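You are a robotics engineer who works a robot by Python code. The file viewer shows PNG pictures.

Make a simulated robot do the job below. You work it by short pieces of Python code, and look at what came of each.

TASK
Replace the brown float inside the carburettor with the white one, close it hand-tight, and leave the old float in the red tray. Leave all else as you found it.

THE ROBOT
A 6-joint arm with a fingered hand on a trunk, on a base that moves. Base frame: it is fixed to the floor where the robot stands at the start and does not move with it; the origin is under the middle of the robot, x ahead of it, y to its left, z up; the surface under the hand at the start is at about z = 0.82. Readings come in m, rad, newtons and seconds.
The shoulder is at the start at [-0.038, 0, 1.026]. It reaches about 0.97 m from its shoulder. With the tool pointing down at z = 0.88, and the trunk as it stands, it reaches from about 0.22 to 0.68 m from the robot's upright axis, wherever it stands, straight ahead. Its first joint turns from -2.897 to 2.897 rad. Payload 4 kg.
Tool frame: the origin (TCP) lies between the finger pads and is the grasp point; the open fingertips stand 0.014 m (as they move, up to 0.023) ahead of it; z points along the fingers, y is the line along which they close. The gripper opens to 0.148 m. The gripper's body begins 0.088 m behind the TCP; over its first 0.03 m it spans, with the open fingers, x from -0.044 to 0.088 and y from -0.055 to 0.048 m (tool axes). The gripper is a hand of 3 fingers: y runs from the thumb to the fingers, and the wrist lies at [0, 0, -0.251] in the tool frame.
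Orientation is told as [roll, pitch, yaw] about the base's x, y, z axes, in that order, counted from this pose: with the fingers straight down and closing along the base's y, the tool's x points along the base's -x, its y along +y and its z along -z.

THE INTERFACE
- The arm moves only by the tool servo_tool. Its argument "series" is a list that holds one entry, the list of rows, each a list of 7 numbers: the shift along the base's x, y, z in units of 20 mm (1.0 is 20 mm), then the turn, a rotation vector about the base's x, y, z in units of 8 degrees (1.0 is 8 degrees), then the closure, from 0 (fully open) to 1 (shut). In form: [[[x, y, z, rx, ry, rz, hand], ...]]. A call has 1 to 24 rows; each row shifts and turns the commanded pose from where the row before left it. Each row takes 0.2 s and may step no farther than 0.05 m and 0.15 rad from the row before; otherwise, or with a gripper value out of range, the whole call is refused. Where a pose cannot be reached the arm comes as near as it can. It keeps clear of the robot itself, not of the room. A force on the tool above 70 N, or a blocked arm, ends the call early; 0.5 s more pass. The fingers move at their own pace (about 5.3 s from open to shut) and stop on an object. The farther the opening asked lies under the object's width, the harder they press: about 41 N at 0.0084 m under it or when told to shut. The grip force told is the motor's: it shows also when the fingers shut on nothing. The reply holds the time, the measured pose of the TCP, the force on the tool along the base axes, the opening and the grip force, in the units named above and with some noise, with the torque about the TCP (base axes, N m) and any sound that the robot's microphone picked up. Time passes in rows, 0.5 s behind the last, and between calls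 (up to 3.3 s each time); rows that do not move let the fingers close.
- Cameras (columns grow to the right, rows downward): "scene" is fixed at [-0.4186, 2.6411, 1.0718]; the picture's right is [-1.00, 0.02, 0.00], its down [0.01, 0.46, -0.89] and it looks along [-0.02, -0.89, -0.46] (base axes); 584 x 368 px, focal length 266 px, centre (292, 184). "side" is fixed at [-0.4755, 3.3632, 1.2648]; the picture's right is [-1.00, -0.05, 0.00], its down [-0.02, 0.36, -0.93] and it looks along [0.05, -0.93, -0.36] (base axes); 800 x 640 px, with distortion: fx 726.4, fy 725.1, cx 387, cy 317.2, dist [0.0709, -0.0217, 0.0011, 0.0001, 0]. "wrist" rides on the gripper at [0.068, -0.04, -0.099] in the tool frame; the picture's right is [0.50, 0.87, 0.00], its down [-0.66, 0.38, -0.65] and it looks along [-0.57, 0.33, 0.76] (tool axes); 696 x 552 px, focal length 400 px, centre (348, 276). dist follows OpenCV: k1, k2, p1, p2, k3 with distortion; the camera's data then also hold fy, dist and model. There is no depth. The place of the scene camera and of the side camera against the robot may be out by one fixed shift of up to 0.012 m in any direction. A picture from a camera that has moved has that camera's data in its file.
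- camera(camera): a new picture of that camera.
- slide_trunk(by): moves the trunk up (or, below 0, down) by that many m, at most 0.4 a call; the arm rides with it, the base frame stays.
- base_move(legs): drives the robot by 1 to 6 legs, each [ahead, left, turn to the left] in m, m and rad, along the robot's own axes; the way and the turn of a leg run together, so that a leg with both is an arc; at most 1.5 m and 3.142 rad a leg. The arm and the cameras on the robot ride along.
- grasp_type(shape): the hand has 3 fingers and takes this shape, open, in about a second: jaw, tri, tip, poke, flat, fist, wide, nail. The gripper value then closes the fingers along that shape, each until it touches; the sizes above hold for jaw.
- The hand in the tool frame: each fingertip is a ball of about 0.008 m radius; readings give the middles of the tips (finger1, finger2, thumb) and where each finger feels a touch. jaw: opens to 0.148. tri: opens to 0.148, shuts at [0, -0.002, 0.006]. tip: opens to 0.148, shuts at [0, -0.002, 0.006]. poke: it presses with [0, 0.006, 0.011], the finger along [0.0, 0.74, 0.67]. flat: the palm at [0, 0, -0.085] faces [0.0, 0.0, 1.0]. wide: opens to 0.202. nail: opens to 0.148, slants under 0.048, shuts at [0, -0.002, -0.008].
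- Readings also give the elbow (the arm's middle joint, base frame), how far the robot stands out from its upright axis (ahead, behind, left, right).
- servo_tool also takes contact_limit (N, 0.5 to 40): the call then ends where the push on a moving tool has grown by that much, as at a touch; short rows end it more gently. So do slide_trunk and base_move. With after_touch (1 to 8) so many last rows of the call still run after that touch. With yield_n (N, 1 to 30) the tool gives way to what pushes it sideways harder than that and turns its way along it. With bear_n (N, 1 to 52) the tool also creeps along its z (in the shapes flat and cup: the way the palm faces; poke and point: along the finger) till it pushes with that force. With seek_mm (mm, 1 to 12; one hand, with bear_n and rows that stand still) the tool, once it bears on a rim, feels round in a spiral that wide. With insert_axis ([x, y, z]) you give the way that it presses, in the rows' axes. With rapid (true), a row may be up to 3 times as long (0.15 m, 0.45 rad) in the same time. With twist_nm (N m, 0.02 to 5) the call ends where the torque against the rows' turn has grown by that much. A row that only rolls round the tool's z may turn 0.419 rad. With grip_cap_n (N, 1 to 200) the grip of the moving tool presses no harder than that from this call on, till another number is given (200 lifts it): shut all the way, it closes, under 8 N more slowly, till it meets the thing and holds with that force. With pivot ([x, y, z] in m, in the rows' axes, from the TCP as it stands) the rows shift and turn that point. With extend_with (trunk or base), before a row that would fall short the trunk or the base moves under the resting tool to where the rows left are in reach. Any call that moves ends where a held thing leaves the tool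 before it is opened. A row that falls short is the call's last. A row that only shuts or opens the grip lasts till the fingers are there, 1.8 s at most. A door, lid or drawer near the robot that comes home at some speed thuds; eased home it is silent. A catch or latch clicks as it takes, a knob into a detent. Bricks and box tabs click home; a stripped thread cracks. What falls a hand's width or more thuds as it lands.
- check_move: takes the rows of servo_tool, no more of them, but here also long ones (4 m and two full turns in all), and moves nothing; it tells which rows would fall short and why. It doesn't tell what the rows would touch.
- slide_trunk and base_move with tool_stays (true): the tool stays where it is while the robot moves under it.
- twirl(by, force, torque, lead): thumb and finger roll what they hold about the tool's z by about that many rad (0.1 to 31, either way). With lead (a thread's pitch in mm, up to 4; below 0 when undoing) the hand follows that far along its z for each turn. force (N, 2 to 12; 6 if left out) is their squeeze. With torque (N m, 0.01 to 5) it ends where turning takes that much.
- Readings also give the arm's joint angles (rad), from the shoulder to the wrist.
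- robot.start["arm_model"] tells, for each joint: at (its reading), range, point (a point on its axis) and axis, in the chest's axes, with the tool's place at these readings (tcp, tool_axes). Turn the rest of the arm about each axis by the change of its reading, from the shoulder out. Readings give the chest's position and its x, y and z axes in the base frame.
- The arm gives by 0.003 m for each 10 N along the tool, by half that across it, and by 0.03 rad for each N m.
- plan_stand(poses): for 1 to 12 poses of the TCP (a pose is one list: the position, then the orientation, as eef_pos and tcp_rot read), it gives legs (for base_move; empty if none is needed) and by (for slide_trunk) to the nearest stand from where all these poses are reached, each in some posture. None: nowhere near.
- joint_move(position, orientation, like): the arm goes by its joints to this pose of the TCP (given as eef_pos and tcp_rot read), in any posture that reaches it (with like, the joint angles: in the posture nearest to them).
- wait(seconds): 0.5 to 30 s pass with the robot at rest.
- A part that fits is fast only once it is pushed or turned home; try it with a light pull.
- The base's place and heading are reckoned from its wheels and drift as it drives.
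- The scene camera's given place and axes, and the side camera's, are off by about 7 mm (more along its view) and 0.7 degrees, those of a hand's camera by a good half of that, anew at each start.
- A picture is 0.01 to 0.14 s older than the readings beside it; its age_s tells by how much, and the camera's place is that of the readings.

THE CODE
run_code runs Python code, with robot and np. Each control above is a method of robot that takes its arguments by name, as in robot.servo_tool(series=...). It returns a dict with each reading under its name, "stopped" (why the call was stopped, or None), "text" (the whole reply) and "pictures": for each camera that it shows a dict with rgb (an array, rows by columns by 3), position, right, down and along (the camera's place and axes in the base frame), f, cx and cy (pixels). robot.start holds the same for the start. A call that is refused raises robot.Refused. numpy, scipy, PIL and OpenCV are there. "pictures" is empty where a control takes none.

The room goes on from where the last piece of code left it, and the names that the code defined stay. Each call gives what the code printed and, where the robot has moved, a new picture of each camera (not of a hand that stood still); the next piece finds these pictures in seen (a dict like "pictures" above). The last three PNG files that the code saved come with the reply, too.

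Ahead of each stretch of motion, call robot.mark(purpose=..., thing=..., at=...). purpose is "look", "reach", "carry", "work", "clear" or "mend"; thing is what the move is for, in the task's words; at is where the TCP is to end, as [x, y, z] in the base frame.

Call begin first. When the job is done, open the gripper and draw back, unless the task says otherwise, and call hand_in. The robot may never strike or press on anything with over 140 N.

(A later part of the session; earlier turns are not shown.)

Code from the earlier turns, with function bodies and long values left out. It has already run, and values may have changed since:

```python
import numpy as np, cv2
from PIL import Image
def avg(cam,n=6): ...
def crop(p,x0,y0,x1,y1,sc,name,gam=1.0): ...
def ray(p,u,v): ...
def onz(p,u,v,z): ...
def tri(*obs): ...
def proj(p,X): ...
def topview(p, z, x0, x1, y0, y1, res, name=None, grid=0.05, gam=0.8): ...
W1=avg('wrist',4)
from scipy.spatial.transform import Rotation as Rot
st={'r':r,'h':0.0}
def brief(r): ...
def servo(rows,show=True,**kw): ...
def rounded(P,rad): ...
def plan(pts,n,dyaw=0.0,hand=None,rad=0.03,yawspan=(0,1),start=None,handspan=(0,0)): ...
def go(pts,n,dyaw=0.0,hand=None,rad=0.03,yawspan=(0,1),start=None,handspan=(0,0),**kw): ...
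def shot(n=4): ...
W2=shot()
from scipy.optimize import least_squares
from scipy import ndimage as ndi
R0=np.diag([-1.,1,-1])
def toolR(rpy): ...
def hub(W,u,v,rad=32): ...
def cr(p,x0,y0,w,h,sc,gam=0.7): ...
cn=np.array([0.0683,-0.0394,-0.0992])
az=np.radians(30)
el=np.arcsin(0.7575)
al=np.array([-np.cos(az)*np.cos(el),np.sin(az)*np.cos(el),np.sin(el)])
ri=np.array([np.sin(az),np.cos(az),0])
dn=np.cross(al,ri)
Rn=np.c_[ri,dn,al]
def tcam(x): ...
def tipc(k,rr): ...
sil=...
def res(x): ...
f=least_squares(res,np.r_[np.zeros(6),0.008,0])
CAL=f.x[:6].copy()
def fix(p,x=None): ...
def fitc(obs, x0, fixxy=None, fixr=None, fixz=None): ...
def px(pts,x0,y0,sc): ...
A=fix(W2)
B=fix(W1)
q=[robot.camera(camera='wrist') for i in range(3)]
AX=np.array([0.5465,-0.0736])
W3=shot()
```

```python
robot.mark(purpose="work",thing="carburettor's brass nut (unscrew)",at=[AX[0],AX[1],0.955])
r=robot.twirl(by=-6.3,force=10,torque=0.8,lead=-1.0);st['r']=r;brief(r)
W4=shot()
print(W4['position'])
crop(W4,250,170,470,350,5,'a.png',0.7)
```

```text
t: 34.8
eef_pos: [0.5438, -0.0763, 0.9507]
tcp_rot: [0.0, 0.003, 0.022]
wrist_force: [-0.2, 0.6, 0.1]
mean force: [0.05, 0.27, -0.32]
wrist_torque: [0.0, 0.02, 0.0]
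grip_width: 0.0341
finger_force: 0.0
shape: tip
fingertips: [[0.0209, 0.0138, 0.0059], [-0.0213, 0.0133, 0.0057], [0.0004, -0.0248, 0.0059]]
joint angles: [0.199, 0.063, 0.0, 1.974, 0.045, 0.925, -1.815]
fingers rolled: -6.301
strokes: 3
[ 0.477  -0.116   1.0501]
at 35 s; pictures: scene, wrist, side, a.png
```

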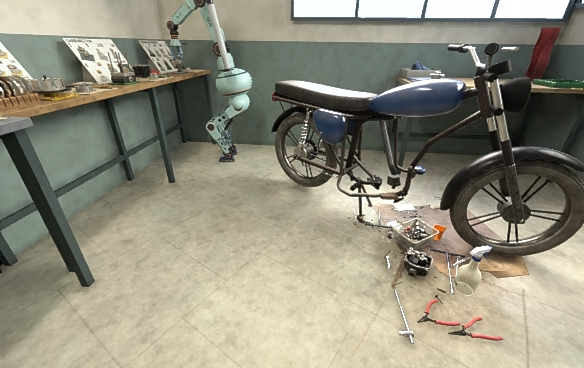

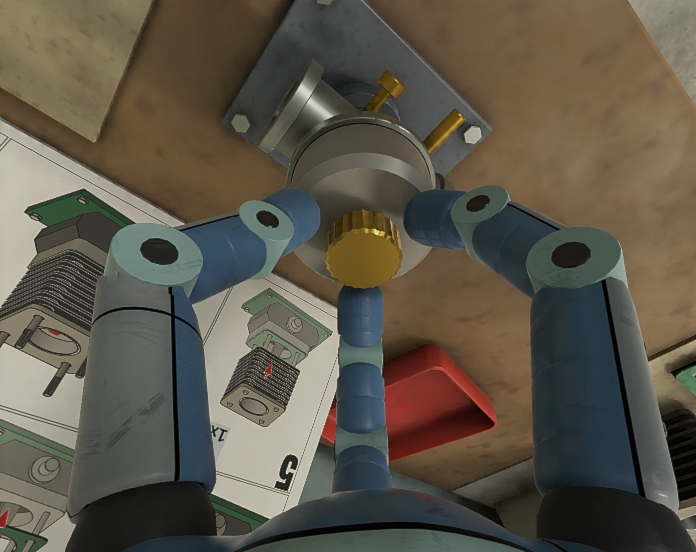

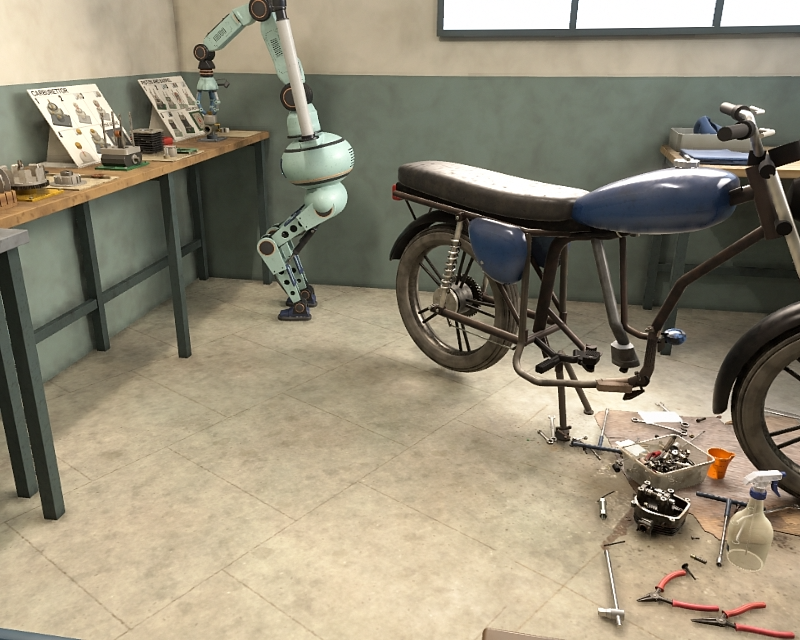

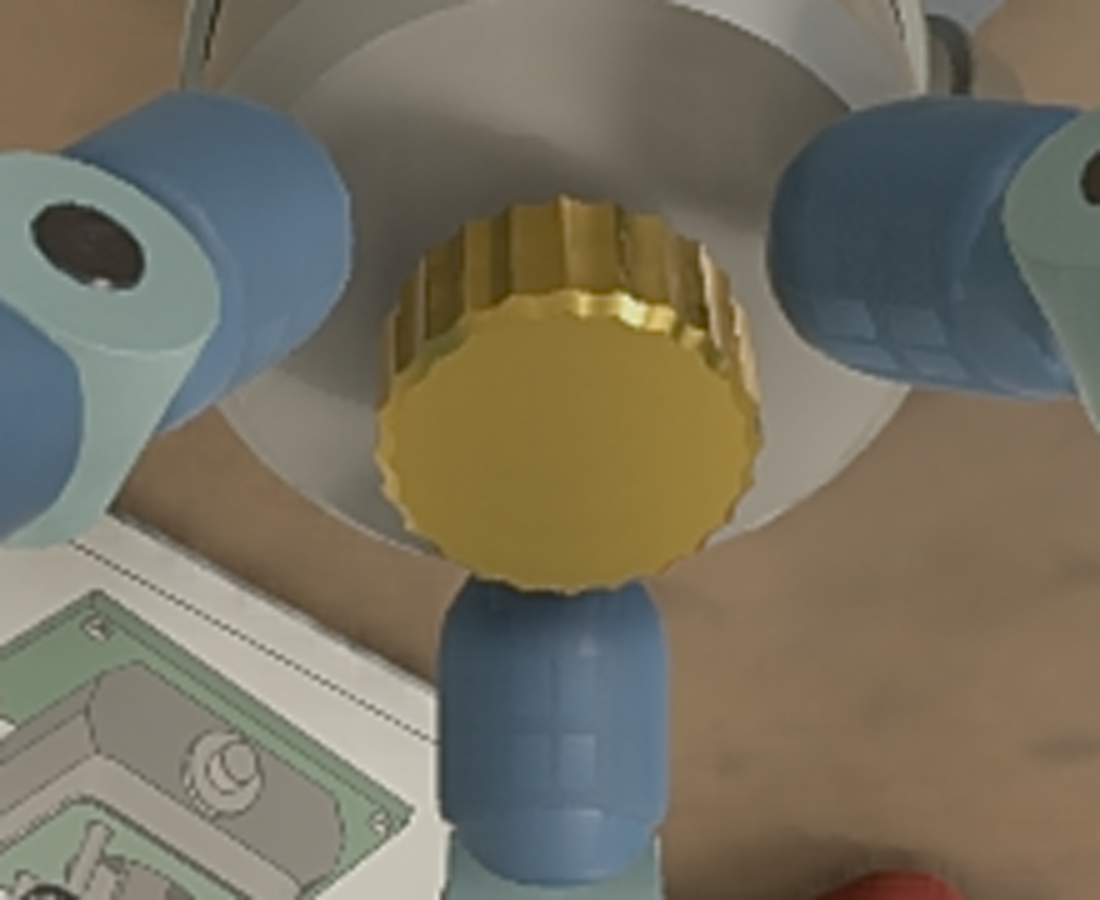

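```python
def circ(x,y,z,r,n=120,a0=0,a1=2*np.pi):
    a=np.linspace(a0,a1,n,endpoint=False);return np.c_[x+r*np.cos(a),y+r*np.sin(a),np.full(n,z)]
def overlay(p,curves,x0,y0,x1,y1,sc,name,gam=0.7):
    a=cr(p,x0,y0,x1-x0,y1-y0,sc,gam).copy()
    cols=[(255,0,0),(0,255,0),(0,255,255),(255,0,255),(255,255,0),(0,0,255)]
    for i,C in enumerate(curves):
        for u,v in proj(p,C): cv2.circle(a,(int((u-x0)*sc),int((v-y0)*sc)),1,cols[i%6],-1)
    if name: Image.fromarray(a).save(name)
    return a
def edges(p,C,w=4,chan=None,sign=0,thr=2.0):
    img=np.asarray(p['rgb'],np.float32) if chan is None else chan.astype(np.float32)[...,None]
    uv=proj(p,C);t=np.gradient(uv,axis=0);n=np.c_[t[:,1],-t[:,0]];n/=np.linalg.norm(n,axis=1)[:,None]
    if np.mean(np.sum(n*(uv-uv.mean(0)),1))<0:n=-n
    ss=np.arange(-w-1,w+1.01,0.25);out=[]
    for q,m in zip(uv,n):
        P=q+ss[:,None]*m
        prof=np.c_[[ndi.map_coordinates(img[...,k],[P[:,1]-0.5,P[:,0]-0.5],order=1) for k in range(img.shape[2])]]
        g=ndi.gaussian_filter1d(prof,2.5,axis=1,order=1)*4
        g=np.linalg.norm(g,axis=0) if sign==0 else sign*g.mean(0)
        i=np.argmax(g[4:-4])+4
        if g[i]>thr and 4<i<len(ss)-5: out.append(P[i])
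    return np.array(out)
def rfit(p,pts,z,x0,r=None):
    P=np.array([onz(p,u,v,z)[:2] for u,v in pts])
    f=least_squares(lambda x:(np.linalg.norm(P-x[:2],axis=1)-(x[2] if r is None else r))*1000,x0,loss='cauchy',f_scale=0.2)
    return f.x,round(float(np.median(abs(f.fun))),2),len(P)
def yellow(p): 
    a=p['rgb'];return (a[...,0]+a[...,1]-2*a[...,2])/(a.sum(2)+20)*255
def nutfit(p,x0,r=0.0128,h=0.0105,free='z'):
    m=yellow(p)>85;m=ndi.binary_closing(m,iterations=2);l,n=ndi.label(m)
    u,v=proj(p,x0)[0].astype(int);m=ndi.binary_fill_holes(l==l[v,u])
    c=cv2.findContours(m.astype(np.uint8),cv2.RETR_EXTERNAL,cv2.CHAIN_APPROX_NONE)[0][0][:,0]+0.5
    def full(x): return np.r_[x0[:2],x] if free=='z' else (np.r_[x,x0[2]] if free=='xy' else x)
    def rs(x):
        X=full(x)
        P=proj(p,np.r_[circ(X[0],X[1],X[2]-0.0005,r),circ(X[0],X[1],X[2]-0.0005-h,r)])
        a=np.linspace(0,2*np.pi,180);N=np.c_[np.cos(a),np.sin(a)]
        return ((c@N.T)-(P@N.T).max(0)).max(1)+0.5
    f=least_squares(rs,{'z':x0[2:],'xy':x0[:2],'xyz':x0}[free],loss='soft_l1',x_scale=0.001);return full(f.x),round(float(np.mean(f.fun)),2),round(float(np.std(f.fun)),2)
for W in (W2,W3,W4):
    p=fix(W);a0,a1=np.radians(150),np.radians(270)
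    e=edges(p,circ(*AX,0.9275,0.0296,60,a0,a1),4);c=rfit(p,e,0.9275,[*AX,0.0296],r=0.0296)
    print(c,nutfit(p,np.r_[c[0][:2],0.9475]),nutfit(p,np.r_[c[0][:2],0.9475],free='xyz'))
cs=[circ(*AX,0.9474,0.013),circ(*AX,0.932,0.0262),circ(*AX,0.9275,0.0296),circ(*AX,0.9012,0.0296)]
Image.fromarray(np.hstack([overlay(fix(W),cs,270,100,450,300,4,None) for W in (W3,W4)])).save('a.png')
```

```text
(array([ 0.5467, -0.0734,  0.0296]), 0.07, 58) (array([ 0.5467, -0.0734,  0.9467]), 0.22, 0.61) (array([ 0.5462, -0.0738,  0.948 ]), -0.03, 0.58)
(array([ 0.5464, -0.0733,  0.0296]), 0.06, 55) (array([ 0.5464, -0.0733,  0.947 ]), 0.74, 0.75) (array([ 0.5451, -0.0742,  0.9491]), -0.01, 0.67)
(array([ 0.5456, -0.0731,  0.0296]), 0.04, 52) (array([ 0.5456, -0.0731,  0.9478]), 0.71, 0.79) (array([ 0.5442, -0.0741,  0.9499]), -0.02, 0.76)
at 35 s; pictures: a.png
```

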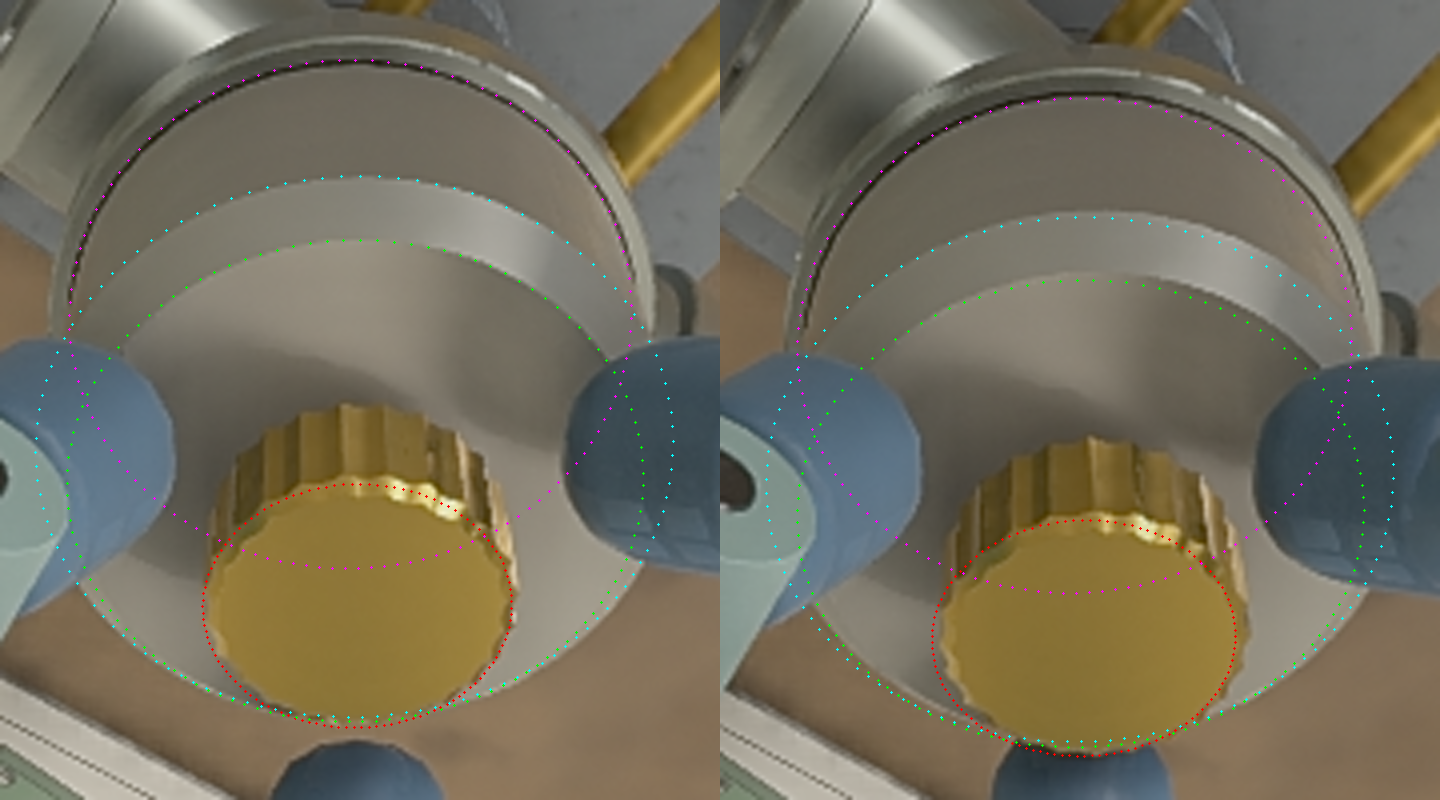

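```python
r=robot.twirl(by=-19,force=8,lead=-1.0);st['r']=r;brief(r)
W5=shot()
print(W5['position'])
overlay(fix(W5),cs,270,100,450,320,5,'a.png');
```

```text
t: 95.5
eef_pos: [0.5439, -0.0746, 0.9522]
tcp_rot: [-0.006, 0.007, 0.735]
wrist_force: [0.8, -0.1, 0.2]
mean force: [-0.2, -0.1, -0.22]
wrist_torque: [0.01, 0.01, 0.04]
grip_width: 0.0314
finger_force: 0.0
shape: tip
fingertips: [[0.02, 0.0118, 0.0059], [-0.0198, 0.0127, 0.0058], [-0.0001, -0.0233, 0.0057]]
joint angles: [0.192, 0.059, 0.0, 1.974, 0.033, 0.925, -2.512]
fingers rolled: -16.406
strokes: 6
[ 0.521  -0.1484  1.0511]
at 96 s; pictures: scene, wrist, side, a.png
```

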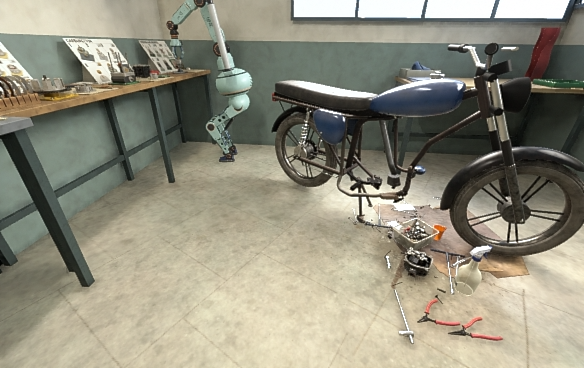

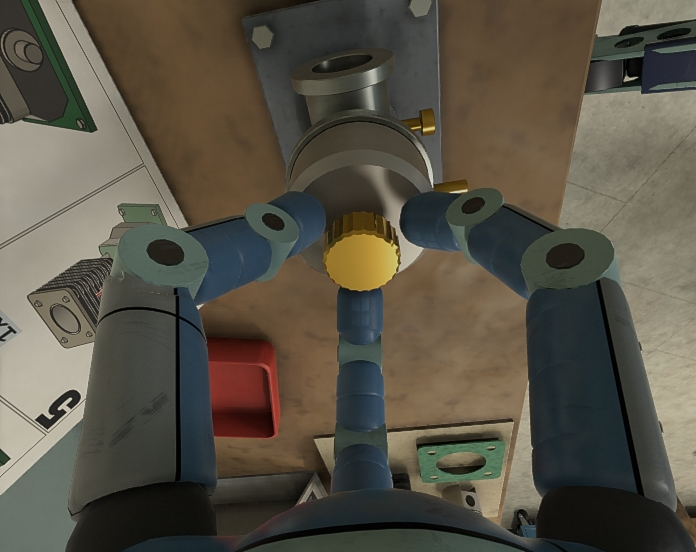

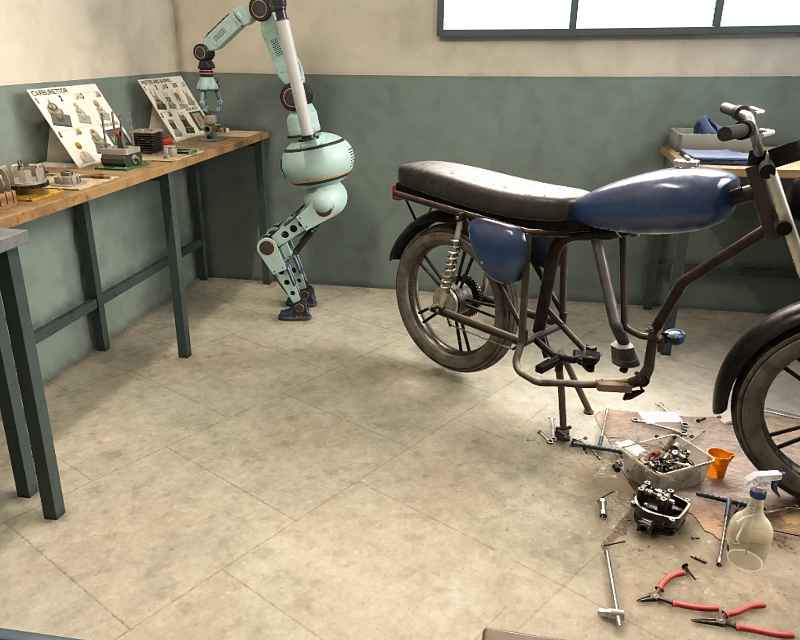

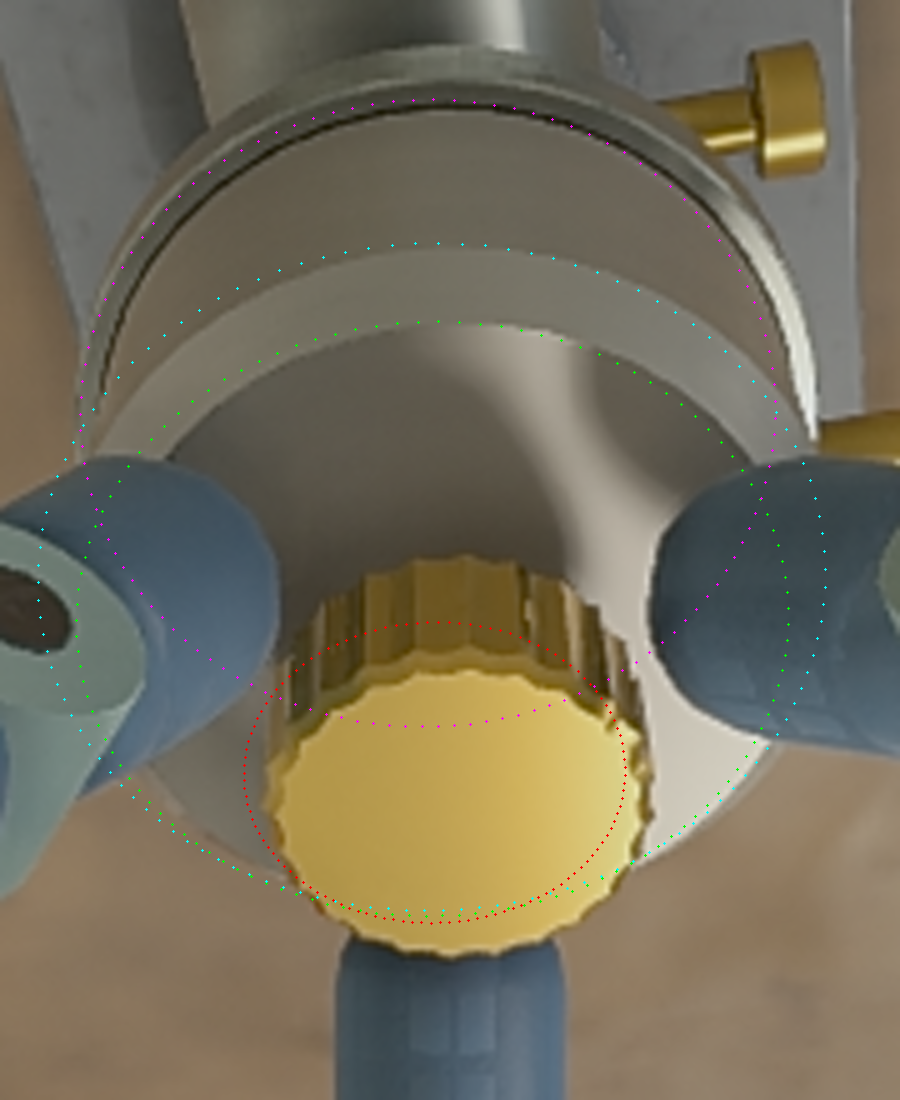

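```python
r=robot.twirl(by=-19,force=8,lead=-1.0);st['r']=r;brief(r);print(r['stopped'])
W6=shot()
print(W6['position'])
overlay(fix(W6),cs,270,100,450,320,5,'a.png');
```

```text
t: 143.6
eef_pos: [0.5469, -0.0898, 0.9547]
tcp_rot: [0.001, -0.014, -1.376]
wrist_force: [2.4, 0.4, 0.2]
mean force: [3.51, -2.26, 2.51]
wrist_torque: [0.0, 0.0, -0.04]
grip_width: 0.0348
finger_force: 0.2
shape: tip
fingertips: [[0.0252, 0.0176, 0.007], [-0.021, 0.0117, 0.0057], [0.0, -0.0256, 0.0057]]
touch: [[0.0234, 0.0109, 0.0073], -, -]
joint angles: [0.225, 0.061, 0.0, 1.962, 0.035, 0.927, -0.435]
fingers rolled: -5.131
strokes: 6
stopped: it turns too hard, or the strokes slip, at about 0.23 N m
it turns too hard, or the strokes slip, at about 0.23 N m
[ 0.4932 -0.0282  1.053 ]
at 144 s; pictures: scene, wrist, side, a.png
```

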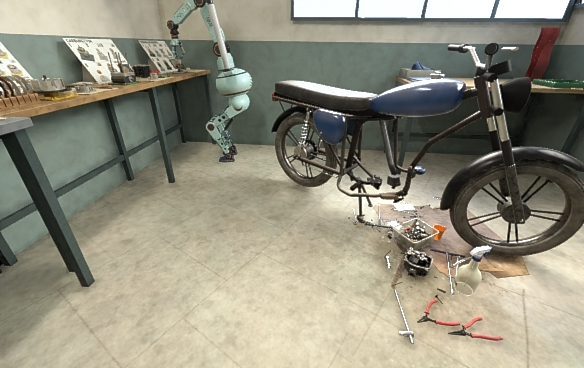

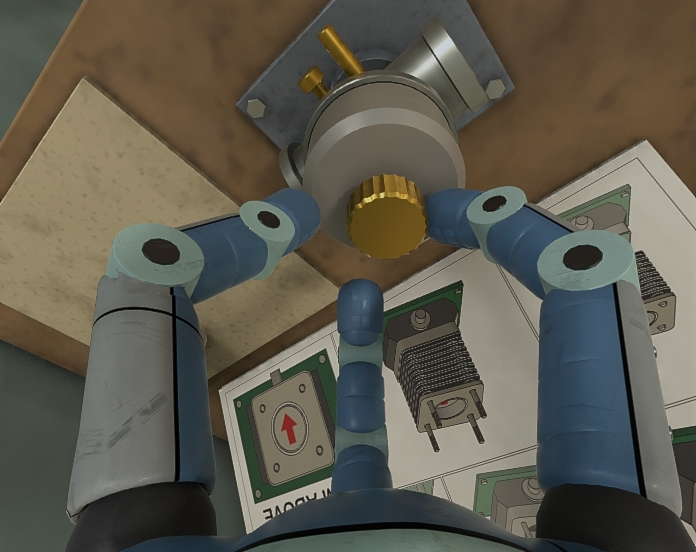

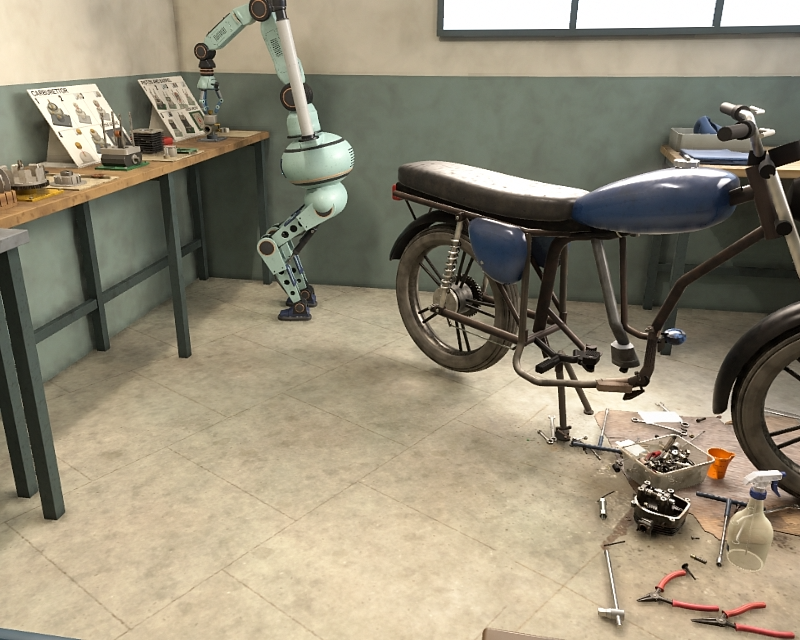

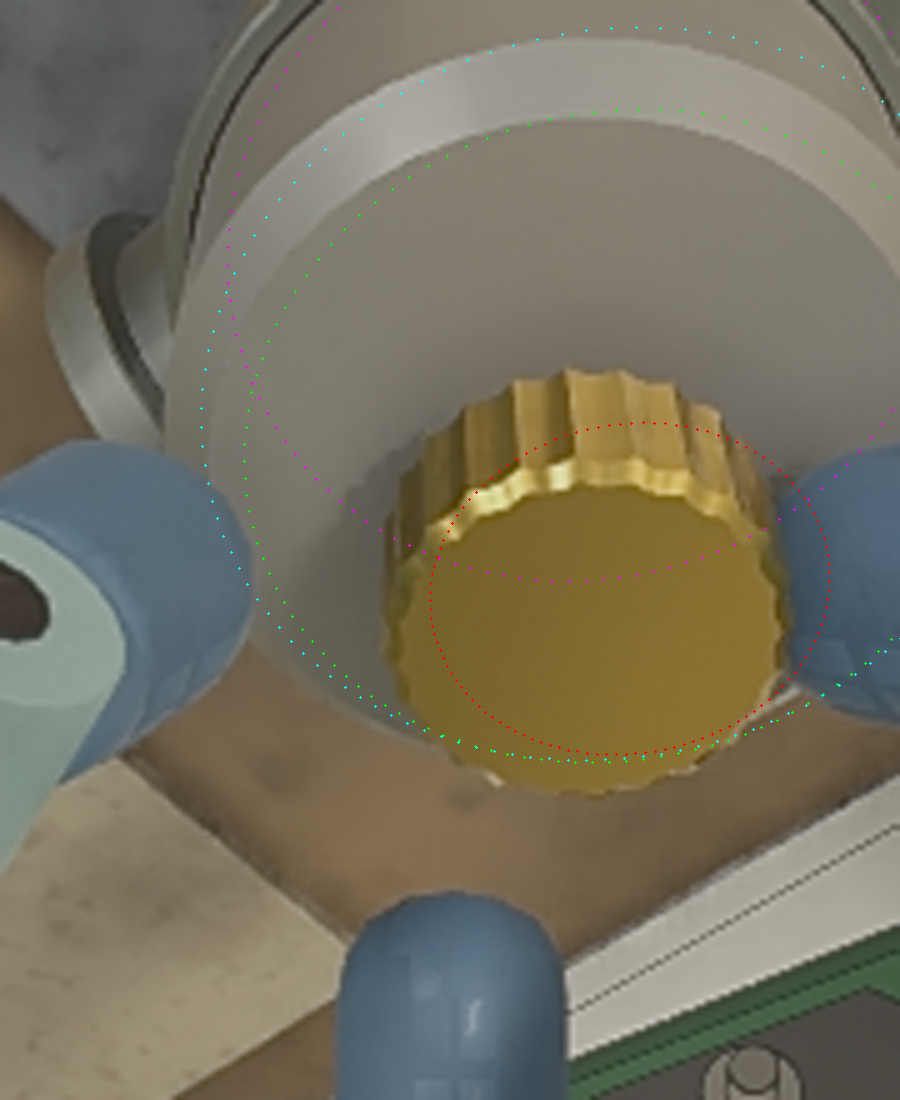

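```python
views={'W1':W1,'W2':W2,'W3':W3,'W4':W4,'W5':W5,'W6':W6}
PT={'b1':[0.5785,-0.1315,0.829],'b2':[0.515,-0.016,0.829],'b3':[0.500,-0.121,0.829],'b4':[0.593,-0.027,0.829],'m2':[0.6375,-0.2025,0.822],'m1':[0.424,-0.173,0.822]}
tiles=[];idx=[]
for k,W in views.items():
    row=[]
    for n,X in PT.items():
        u,v=proj(fix(W),X)[0];u=int(u);v=int(v)
        if 0<=u<696 and 0<=v<552:
            big=dict(rgb=np.pad(W['rgb'],((20,20),(20,20),(0,0))))
            t=cr(big,u,v,40,40,5).copy();idx.append((k,n,u-20,v-20))
        else: t=np.zeros((200,200,3),np.uint8)
        row.append(t)
    tiles.append(np.hstack(row))
Image.fromarray(np.vstack(tiles)).save('a.png');print(idx)
```

```text
[('W1', 'b1', 406, 171), ('W1', 'b2', 547, 174), ('W1', 'b3', 475, 103), ('W1', 'b4', 478, 227), ('W1', 'm2', 308, 181), ('W2', 'b1', 223, 72), ('W2', 'b2', 425, 78), ('W2', 'b4', 347, 163), ('W2', 'm2', 97, 92), ('W3', 'b1', 217, 99), ('W3', 'b2', 452, 105), ('W3', 'b4', 360, 198), ('W3', 'm2', 72, 120), ('W4', 'b1', 218, 104), ('W4', 'b2', 451, 114), ('W4', 'b4', 358, 203), ('W4', 'm2', 72, 122), ('W5', 'b1', 236, 14), ('W5', 'b2', 407, 177), ('W5', 'b3', 399, -20), ('W5', 'b4', 287, 195), ('W6', 'b1', 332, 178), ('W6', 'b3', 239, 85), ('W6', 'b4', 481, 68), ('W6', 'm2', 328, 271), ('W6', 'm1', 74, 59)]
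at 144 s; pictures: a.png
```

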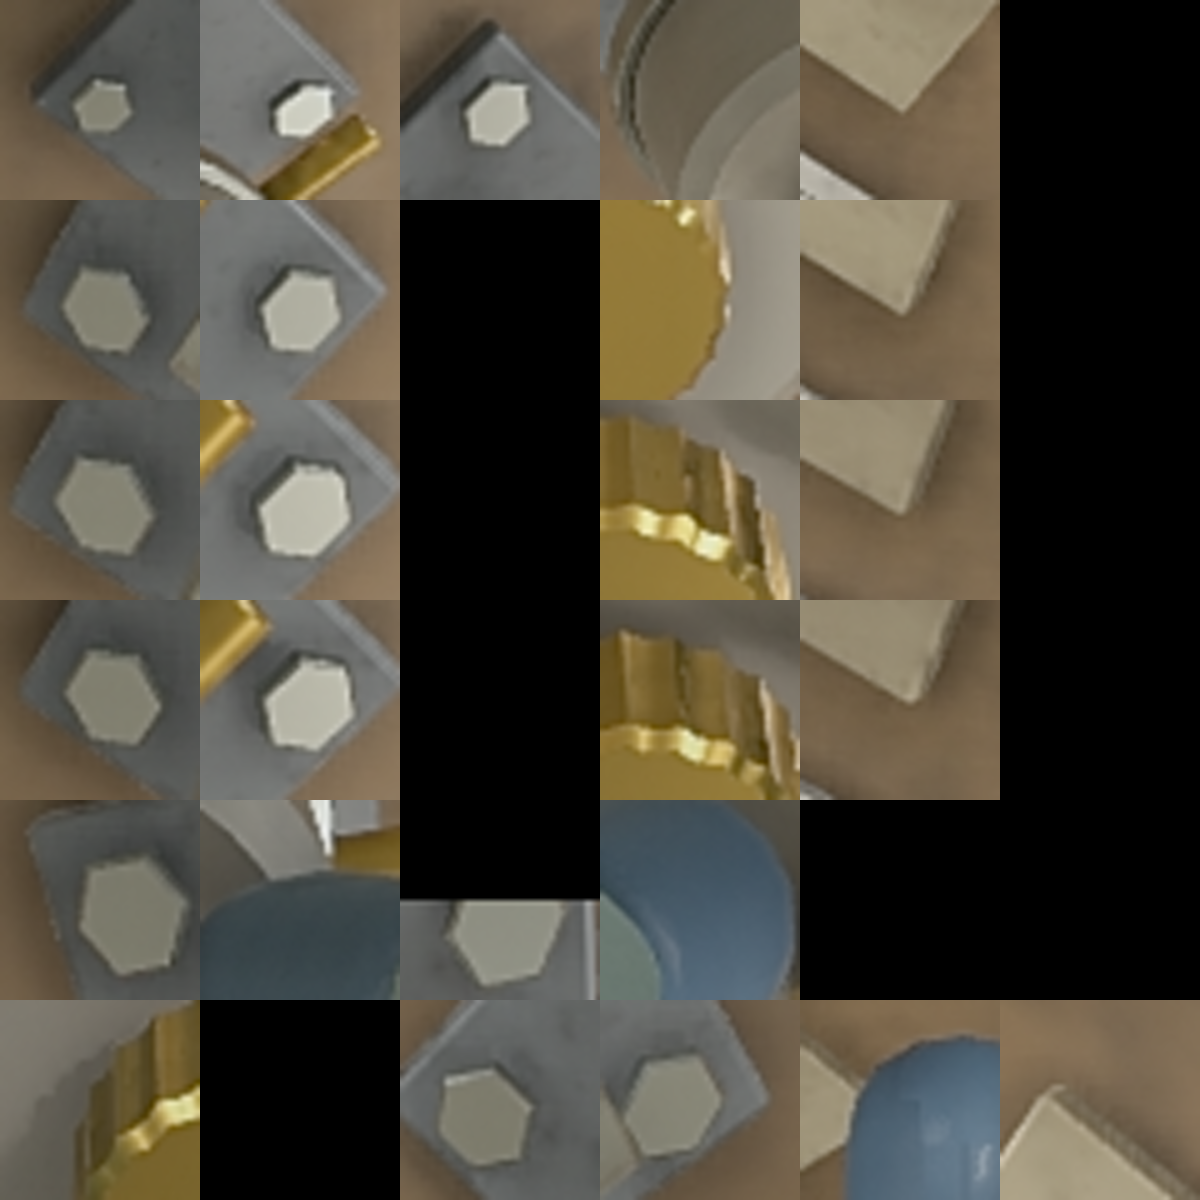

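```python
off={(k,n):(u,v) for k,n,u,v in idx}
raw={('W1','b1'):(103,107),('W1','b2'):(303,112),('W1','b3'):(497,115),('W1','m2'):(903,112),
('W2','b1'):(104,311),('W2','b2'):(300,313),('W2','m2'):(903,316),
('W3','b1'):(104,508),('W3','b2'):(303,513),('W3','m2'):(901,517),
('W4','b1'):(113,699),('W4','b2'):(309,708),('W4','m2'):(912,705),
('W5','b1'):(132,917),('W5','b3'):(505,927),('W6','b3'):(485,1119),('W6','b4'):(672,1106),('W6','m1'):(1048,1094)}
OBS=[(k,n,off[(k,n)][0]+(u%200)/5,off[(k,n)][1]+(v%200)/5) for (k,n),(u,v) in raw.items() if n!='m1']
EDG=[]
guess={'W1':AX,'W2':AX,'W3':AX,'W4':[0.5456,-0.0731],'W5':[0.5449,-0.0727],'W6':[0.5448,-0.0763]}
ims=[]
for k,W in views.items():
    p=fix(W);g=np.array(guess[k]);d=p['position'][:2]-g;a=np.arctan2(d[1],d[0])
    for j,(z,rr) in enumerate([(0.932,0.0262),(0.9275,0.0296)]):
        e=edges(p,circ(*g,z,rr,24,a-0.85,a+0.85),3);c=rfit(p,e,z,[*g,rr],r=rr)
        P=np.array([onz(p,u,v,z)[:2] for u,v in e]);ok=abs(np.linalg.norm(P-c[0][:2],axis=1)-rr)<0.0004
        EDG.append((k,j,e[ok]));print(k,j,c,ok.sum())
def onzv(p,uv,z):
    uv=np.atleast_2d(uv);D=np.outer((uv[:,0]-p['cx'])/p['f'],p['right'])+np.outer((uv[:,1]-p['cy'])/p['f'],p['down'])+p['along']
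    return p['position']+D*((z-p['position'][2])/D[:,2])[:,None]
def bundle(useF=0.15):
    vk=list(views);pk=sorted({o[1] for o in OBS})
    def unpack(x):
        cal=x[:6];ax=x[8:10];cz=x[10:14];P=dict(zip(pk,x[14:14+3*len(pk)].reshape(-1,3)));D=x[14+3*len(pk):].reshape(-1,6)
        return cal,ax,cz,P,D
    def rs(x):
        cal,ax,cz,P,D=unpack(x);cam={k:fix(views[k],cal+D[i]) for i,k in enumerate(vk)};out=[]
        for k,n,u,v in OBS: out+=list((proj(cam[k],P[n])[0]-[u,v])/0.4)
        for k,j,e in EDG: out+=list((np.linalg.norm(onzv(cam[k],e,cz[2*j])[:,:2]-ax,axis=1)-cz[2*j+1])/0.0003)
        out+=[(P[n][2]-P['b1'][2])/0.0001 for n in ('b2','b3','b4')]
        out+=list((P['b1']+P['b2']-P['b3']-P['b4'])[:2]/0.0002)
        rf=res(x[:8]);out+=list(rf[:-7]*useF)+list(rf[-7:])
        return np.r_[out,(D[:,:3]/0.0005).ravel(),(D[:,3:]/0.0015).ravel()]
    x0=np.r_[CAL,0.009,0,AX,0.932,0.0262,0.9275,0.0296,np.ravel([PT[n] for n in pk]),np.zeros(6*len(vk))]
    f=least_squares(rs,x0,x_scale=0.001);sd=np.sqrt(np.diag(np.linalg.inv(f.jac.T@f.jac)))
    cal,ax,cz,P,D=unpack(f.x)
    print('cost',f.cost,len(f.fun),'\ncal',f.x[:8]*1000,sd[:8]*1000,'\nax',ax,sd[8:10],'cz',cz,sd[10:14],'\n',P,(P['b1']+P['b2'])/2,'\n',(D*1000).round(1))
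    return cal,ax,cz,P
o=bundle(0.02);o=bundle(0.2)
```

```text
W1 0 (array([ 0.547 , -0.0734,  0.0262]), 0.11, 24) 24
W1 1 (array([ 0.547 , -0.0732,  0.0296]), 0.07, 24) 24
W2 0 (array([ 0.5467, -0.0735,  0.0262]), 0.06, 24) 24
W2 1 (array([ 0.5468, -0.0734,  0.0296]), 0.04, 24) 24
W3 0 (array([ 0.5464, -0.0734,  0.0262]), 0.06, 24) 24
W3 1 (array([ 0.5464, -0.0733,  0.0296]), 0.05, 24) 23
W4 0 (array([ 0.5455, -0.0732,  0.0262]), 0.06, 24) 24
W4 1 (array([ 0.5455, -0.073 ,  0.0296]), 0.02, 24) 23
W5 0 (array([ 0.545 , -0.0729,  0.0262]), 0.07, 24) 24
W5 1 (array([ 0.5451, -0.0728,  0.0296]), 0.05, 24) 24
W6 0 (array([ 0.5447, -0.0759,  0.0262]), 0.08, 24) 24
W6 1 (array([ 0.5447, -0.076 ,  0.0296]), 0.05, 24) 24
cost 16.3949598588936 417 
cal [-3.837  -4.3896 -4.7339 -1.1341 -0.8414 -1.2269 11.6868  0.0258] [0.5103 2.6073 2.9623 2.0189 2.5152 2.8792 3.5169 0.9984] 
ax [ 0.544 -0.074] [0.0004 0.0004] cz [0.927  0.0261 0.9229 0.0296] [0.004  0.0002 0.004  0.0002] 
 {'b1': array([ 0.5752, -0.1321,  0.824 ]), 'b2': array([ 0.5123, -0.0157,  0.824 ]), 'b3': array([ 0.4979, -0.1212,  0.824 ]), 'b4': array([ 0.5897, -0.0265,  0.824 ]), 'm2': array([ 0.6349, -0.2034,  0.8171])} [ 0.5438 -0.0739  0.824 ] 
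 [[ 0.1 -0.   0.  -0.7 -0.1 -1. ]
 [ 0.2 -0.1 -0.1  0.3 -0.   0.4]
 [-0.1 -0.5  0.1  0.4  0.9  1.1]
 [-0.5  0.1  0.  -0.2 -0.7 -0.2]
 [ 0.   0.5 -0.2 -0.   0.1 -0.1]
 [ 0.2 -0.1  0.   0.1 -0.2 -0.3]]
cost 20.911097920283478 417 
cal [-4.1443 -0.5311 -7.9248 -1.0749 -0.3054 -1.9762  9.0462  0.3316] [0.4229 1.028  1.2783 1.9768 2.2367 2.4606 0.5369 0.9731] 
ax [ 0.5444 -0.0741] [0.0004 0.0004] cz [0.9326 0.026  0.9285 0.0295] [0.0016 0.0002 0.0016 0.0002] 
 {'b1': array([ 0.5755, -0.1319,  0.83  ]), 'b2': array([ 0.5128, -0.016 ,  0.83  ]), 'b3': array([ 0.4985, -0.1212,  0.83  ]), 'b4': array([ 0.5899, -0.0268,  0.83  ]), 'm2': array([ 0.6353, -0.2029,  0.8228])} [ 0.5442 -0.074   0.83  ] 
 [[ 0.3  0.1  0.1 -1.   0.2 -0.8]
 [ 0.1 -0.2 -0.1  0.4  0.1  0.4]
 [-0.1 -0.6  0.   0.6  0.9  1. ]
 [-0.4  0.  -0.1 -0.1 -0.7 -0.2]
 [-0.   0.2 -0.4  0.5 -0.1 -0.2]
 [ 0.6 -0.  -0.   0.3  0.3 -0.2]]
at 144 s; pictures: none, as the robot has not moved
```

```python
CAL=o[0].copy();AX=np.array([0.5443,-0.0740])
for W in (W2,W3,W4,W5,W6): print(nutfit(fix(W),np.r_[AX,0.949]),nutfit(fix(W),np.r_[AX,0.949],free='xyz'))
def tcp_from_cam(W):
    R=np.c_[W['right'],W['down'],W['along']]@Rn.T
    return W['position']-R@cn, Rot.from_matrix(R@R0.T).as_euler('xyz')
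for W in views.values(): print(tcp_from_cam(W),W['r']['eef_pos'],W['r']['tcp_rot'])
def tiltfix(rpy):
    z=toolR(rpy)[:,2];return np.cross(z,[0,0,-1.])
def addtilt(rows,rv,n=None):
    n=n or len(rows)
    for row in rows[:n]:
        row[3]+=np.degrees(rv[0])/8/n;row[4]+=np.degrees(rv[1])/8/n
    return rows
def roll(a,n,h,dz=0):
    w=np.ones(n);w[0]=w[-1]=0.5;w/=w.sum()
    return [[0,0,dz*k/0.02,0,0,np.degrees(a*k)/8,h] for k in w]
p0=(tcp_from_cam(W6)[0]+np.array(W6['r']['eef_pos']))/2
st['h']=0.74
rows=addtilt(plan([[AX[0],AX[1],0.954]],4,dyaw=-0.4,hand=0.74,start=p0),tiltfix(W6['r']['tcp_rot']))+roll(-2.8,9,0.74)
robot.mark(purpose="mend",thing="carburettor's brass nut (centre the grip again)",at=[AX[0],AX[1],0.954])
r=servo(rows)
W7=shot();print(tcp_from_cam(W7))
cs=[circ(*AX,0.952,0.013),circ(*AX,0.9326,0.026),circ(*AX,0.9285,0.0295),circ(*AX,0.902,0.0296)]
overlay(fix(W7),cs,270,100,450,320,5,'a.png');
```

```text
(array([ 0.5443, -0.074 ,  0.9488]), 0.02, 0.85) (array([ 0.5444, -0.0744,  0.949 ]), -0.03, 0.57)
(array([ 0.5443, -0.074 ,  0.9491]), 0.35, 0.9) (array([ 0.5438, -0.0747,  0.9501]), -0.02, 0.65)
(array([ 0.5443, -0.074 ,  0.9491]), 0.61, 1.0) (array([ 0.543 , -0.0745,  0.9508]), -0.02, 0.73)
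(array([ 0.5443, -0.074 ,  0.952 ]), 0.9, 0.94) (array([ 0.544 , -0.0759,  0.9543]), 0.02, 0.81)
(array([ 0.5443, -0.074 ,  0.9534]), 0.52, 1.81) (array([ 0.543 , -0.0739,  0.9548]), 0.0, 0.76)
(array([ 0.5243, -0.2413,  1.055 ]), array([ 0.0023, -0.0001,  0.001 ])) [0.524, -0.2397, 1.0551] [0.0, -0.001, 0.004]
(array([ 0.5429, -0.0673,  0.9995]), array([-0.0004, -0.0007,  0.002 ])) [0.5426, -0.0681, 0.9998] [0.0, -0.001, 0.004]
(array([ 0.5468, -0.0727,  0.9506]), array([-0.0006, -0.0007,  0.0011])) [0.5461, -0.0731, 0.9486] [0.0, -0.001, 0.004]
(array([ 0.5441, -0.075 ,  0.9507]), array([0.0005, 0.0027, 0.0223])) [0.5438, -0.0763, 0.9507] [0.0, 0.003, 0.022]
(array([ 0.5449, -0.0741,  0.9513]), array([-0.0035,  0.0073,  0.7358])) [0.5439, -0.0746, 0.9522] [-0.006, 0.007, 0.735]
(array([ 0.5455, -0.0894,  0.9552]), array([ 0.0013, -0.0189, -1.3765])) [0.5469, -0.0898, 0.9547] [0.001, -0.014, -1.376]
t: 146.7
eef_pos: [0.5436, -0.0745, 0.9543]
tcp_rot: [0.001, -0.005, 1.705]
wrist_force: [0.0, 0.1, 0.2]
wrist_torque: [-0.01, 0.03, 0.03]
grip_width: 0.0389
finger_force: 0.0
shape: tip
fingertips: [[0.0242, 0.0128, 0.0057], [-0.0251, 0.0127, 0.0056], [0.0, -0.0271, 0.0062]]
joint angles: [0.199, 0.056, 0.0, 1.972, 0.052, 0.93, 2.782]
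joints allow a turn about the tool's z of: [0.175, -5.76]
(array([ 0.5448, -0.0729,  0.954 ]), array([-0.0011, -0.0052,  1.7053]))
at 147 s; pictures: scene, wrist, side, a.png
```

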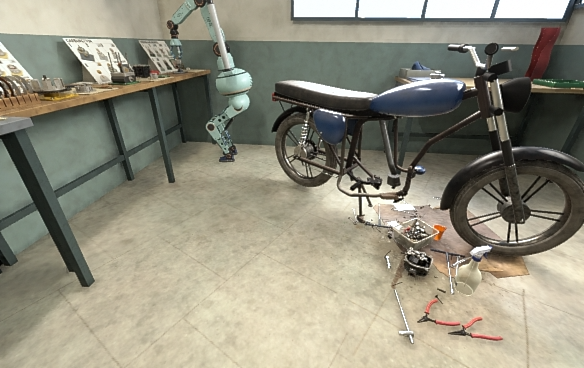

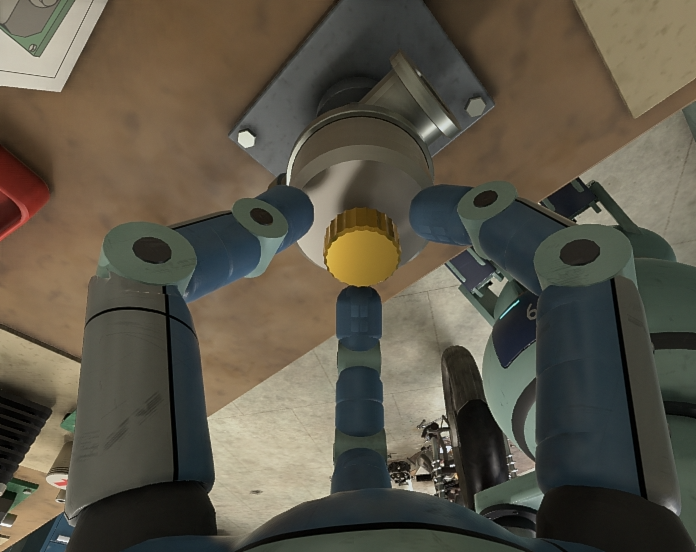

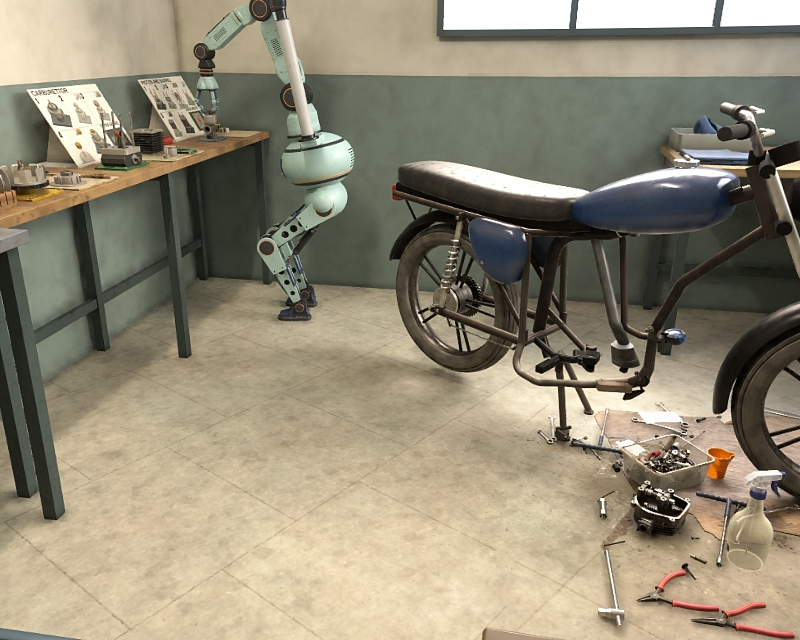

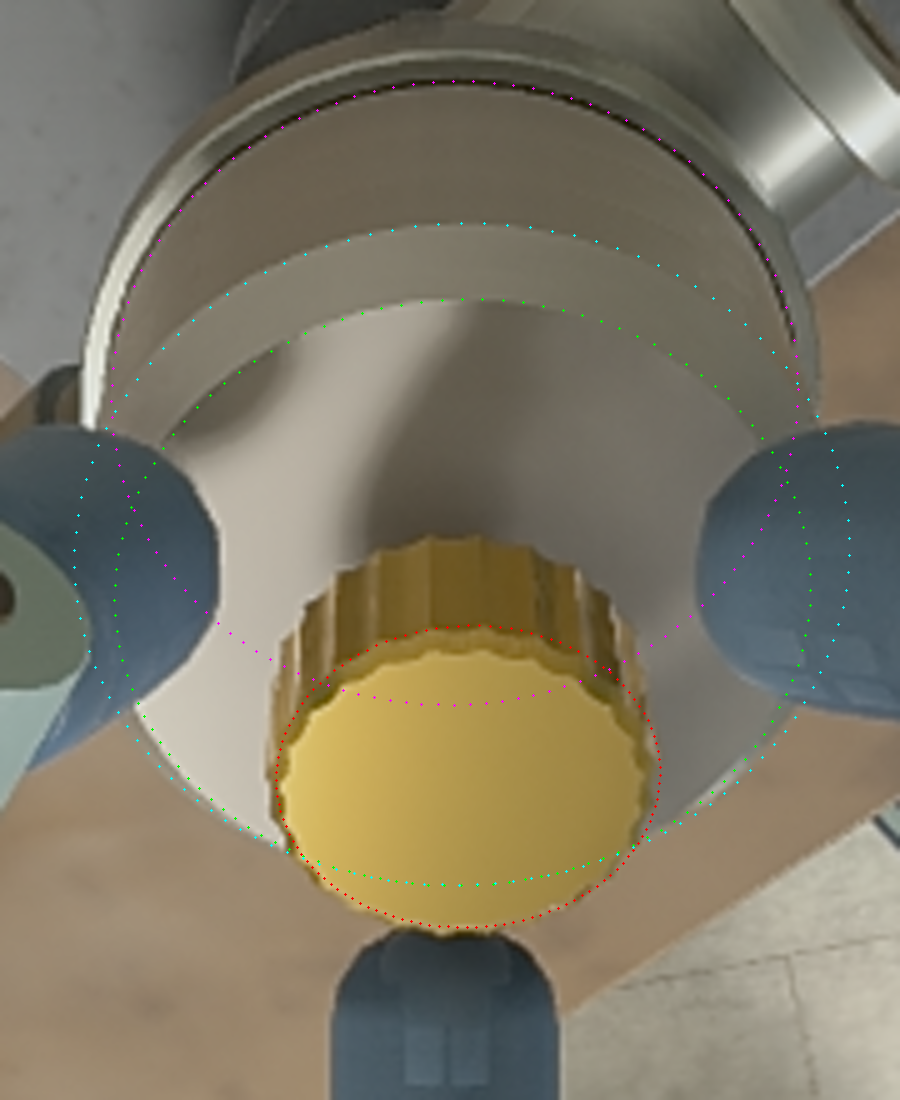

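```python
robot.mark(purpose="work",thing="carburettor's brass nut (unscrew)",at=[AX[0],AX[1],0.9565])
r=servo([[0,0,0,0,0,0,1]]*3,grip_cap_n=14)
if r['finger_force']>5:
    rows=roll(5.4,15,1,dz=0.0009)+[[0,0,0.04,0,0,0,1]]*2+[[0,0,0,0,0,0,1]]*3
    r=servo(rows,twist_nm=0.35)
W8=shot();print(tcp_from_cam(W8),nutfit(fix(W8),np.r_[AX,0.953]))
overlay(fix(W8),cs,270,100,450,320,5,'a.png');
```

```text
t: 148.2
eef_pos: [0.5441, -0.0745, 0.9539]
tcp_rot: [0.0, -0.005, 1.71]
wrist_force: [1.2, -0.6, -0.6]
mean force: [0.58, 0.02, -0.07]
wrist_torque: [0.01, -0.06, 0.0]
grip_width: 0.0215
finger_force: 9.6
shape: tip
fingertips: [[0.0157, 0.0106, 0.0053], [-0.0151, 0.0095, 0.0053], [0.0002, -0.0174, 0.0058]]
touch: [[0.0118, 0.0077, 0.0046], [-0.0096, 0.0059, 0.0054], [-0.0003, -0.0115, 0.0066]]
joint angles: [0.197, 0.056, 0.0, 1.972, 0.052, 0.93, 2.779]
joints allow a turn about the tool's z of: [0.175, -5.76]
t: 152.3
eef_pos: [0.5431, -0.0739, 0.9569]
tcp_rot: [-0.002, -0.005, 0.823]
wrist_force: [0.8, -0.2, -0.4]
mean force: [1.02, 0.15, -0.62]
wrist_torque: [0.0, -0.03, -0.03]
grip_width: 0.0207
finger_force: 9.6
shape: tip
fingertips: [[0.0156, 0.0102, 0.0061], [-0.0153, 0.0078, 0.005], [0.0002, -0.0174, 0.0058]]
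touch: [[0.0119, 0.0066, 0.0064], [-0.0105, 0.0058, 0.0049], [-0.0001, -0.0118, 0.0059]]
joint angles: [0.197, 0.049, 0.0, 1.974, 0.049, 0.93, -2.615]
joints allow a turn about the tool's z of: [5.585, -0.349]
(array([ 0.5435, -0.0742,  0.956 ]), array([-0.0023, -0.0064,  0.823 ])) (array([ 0.5443, -0.074 ,  0.9531]), -3.99, 7.61)
at 152 s; pictures: scene, wrist, side, a.png
```

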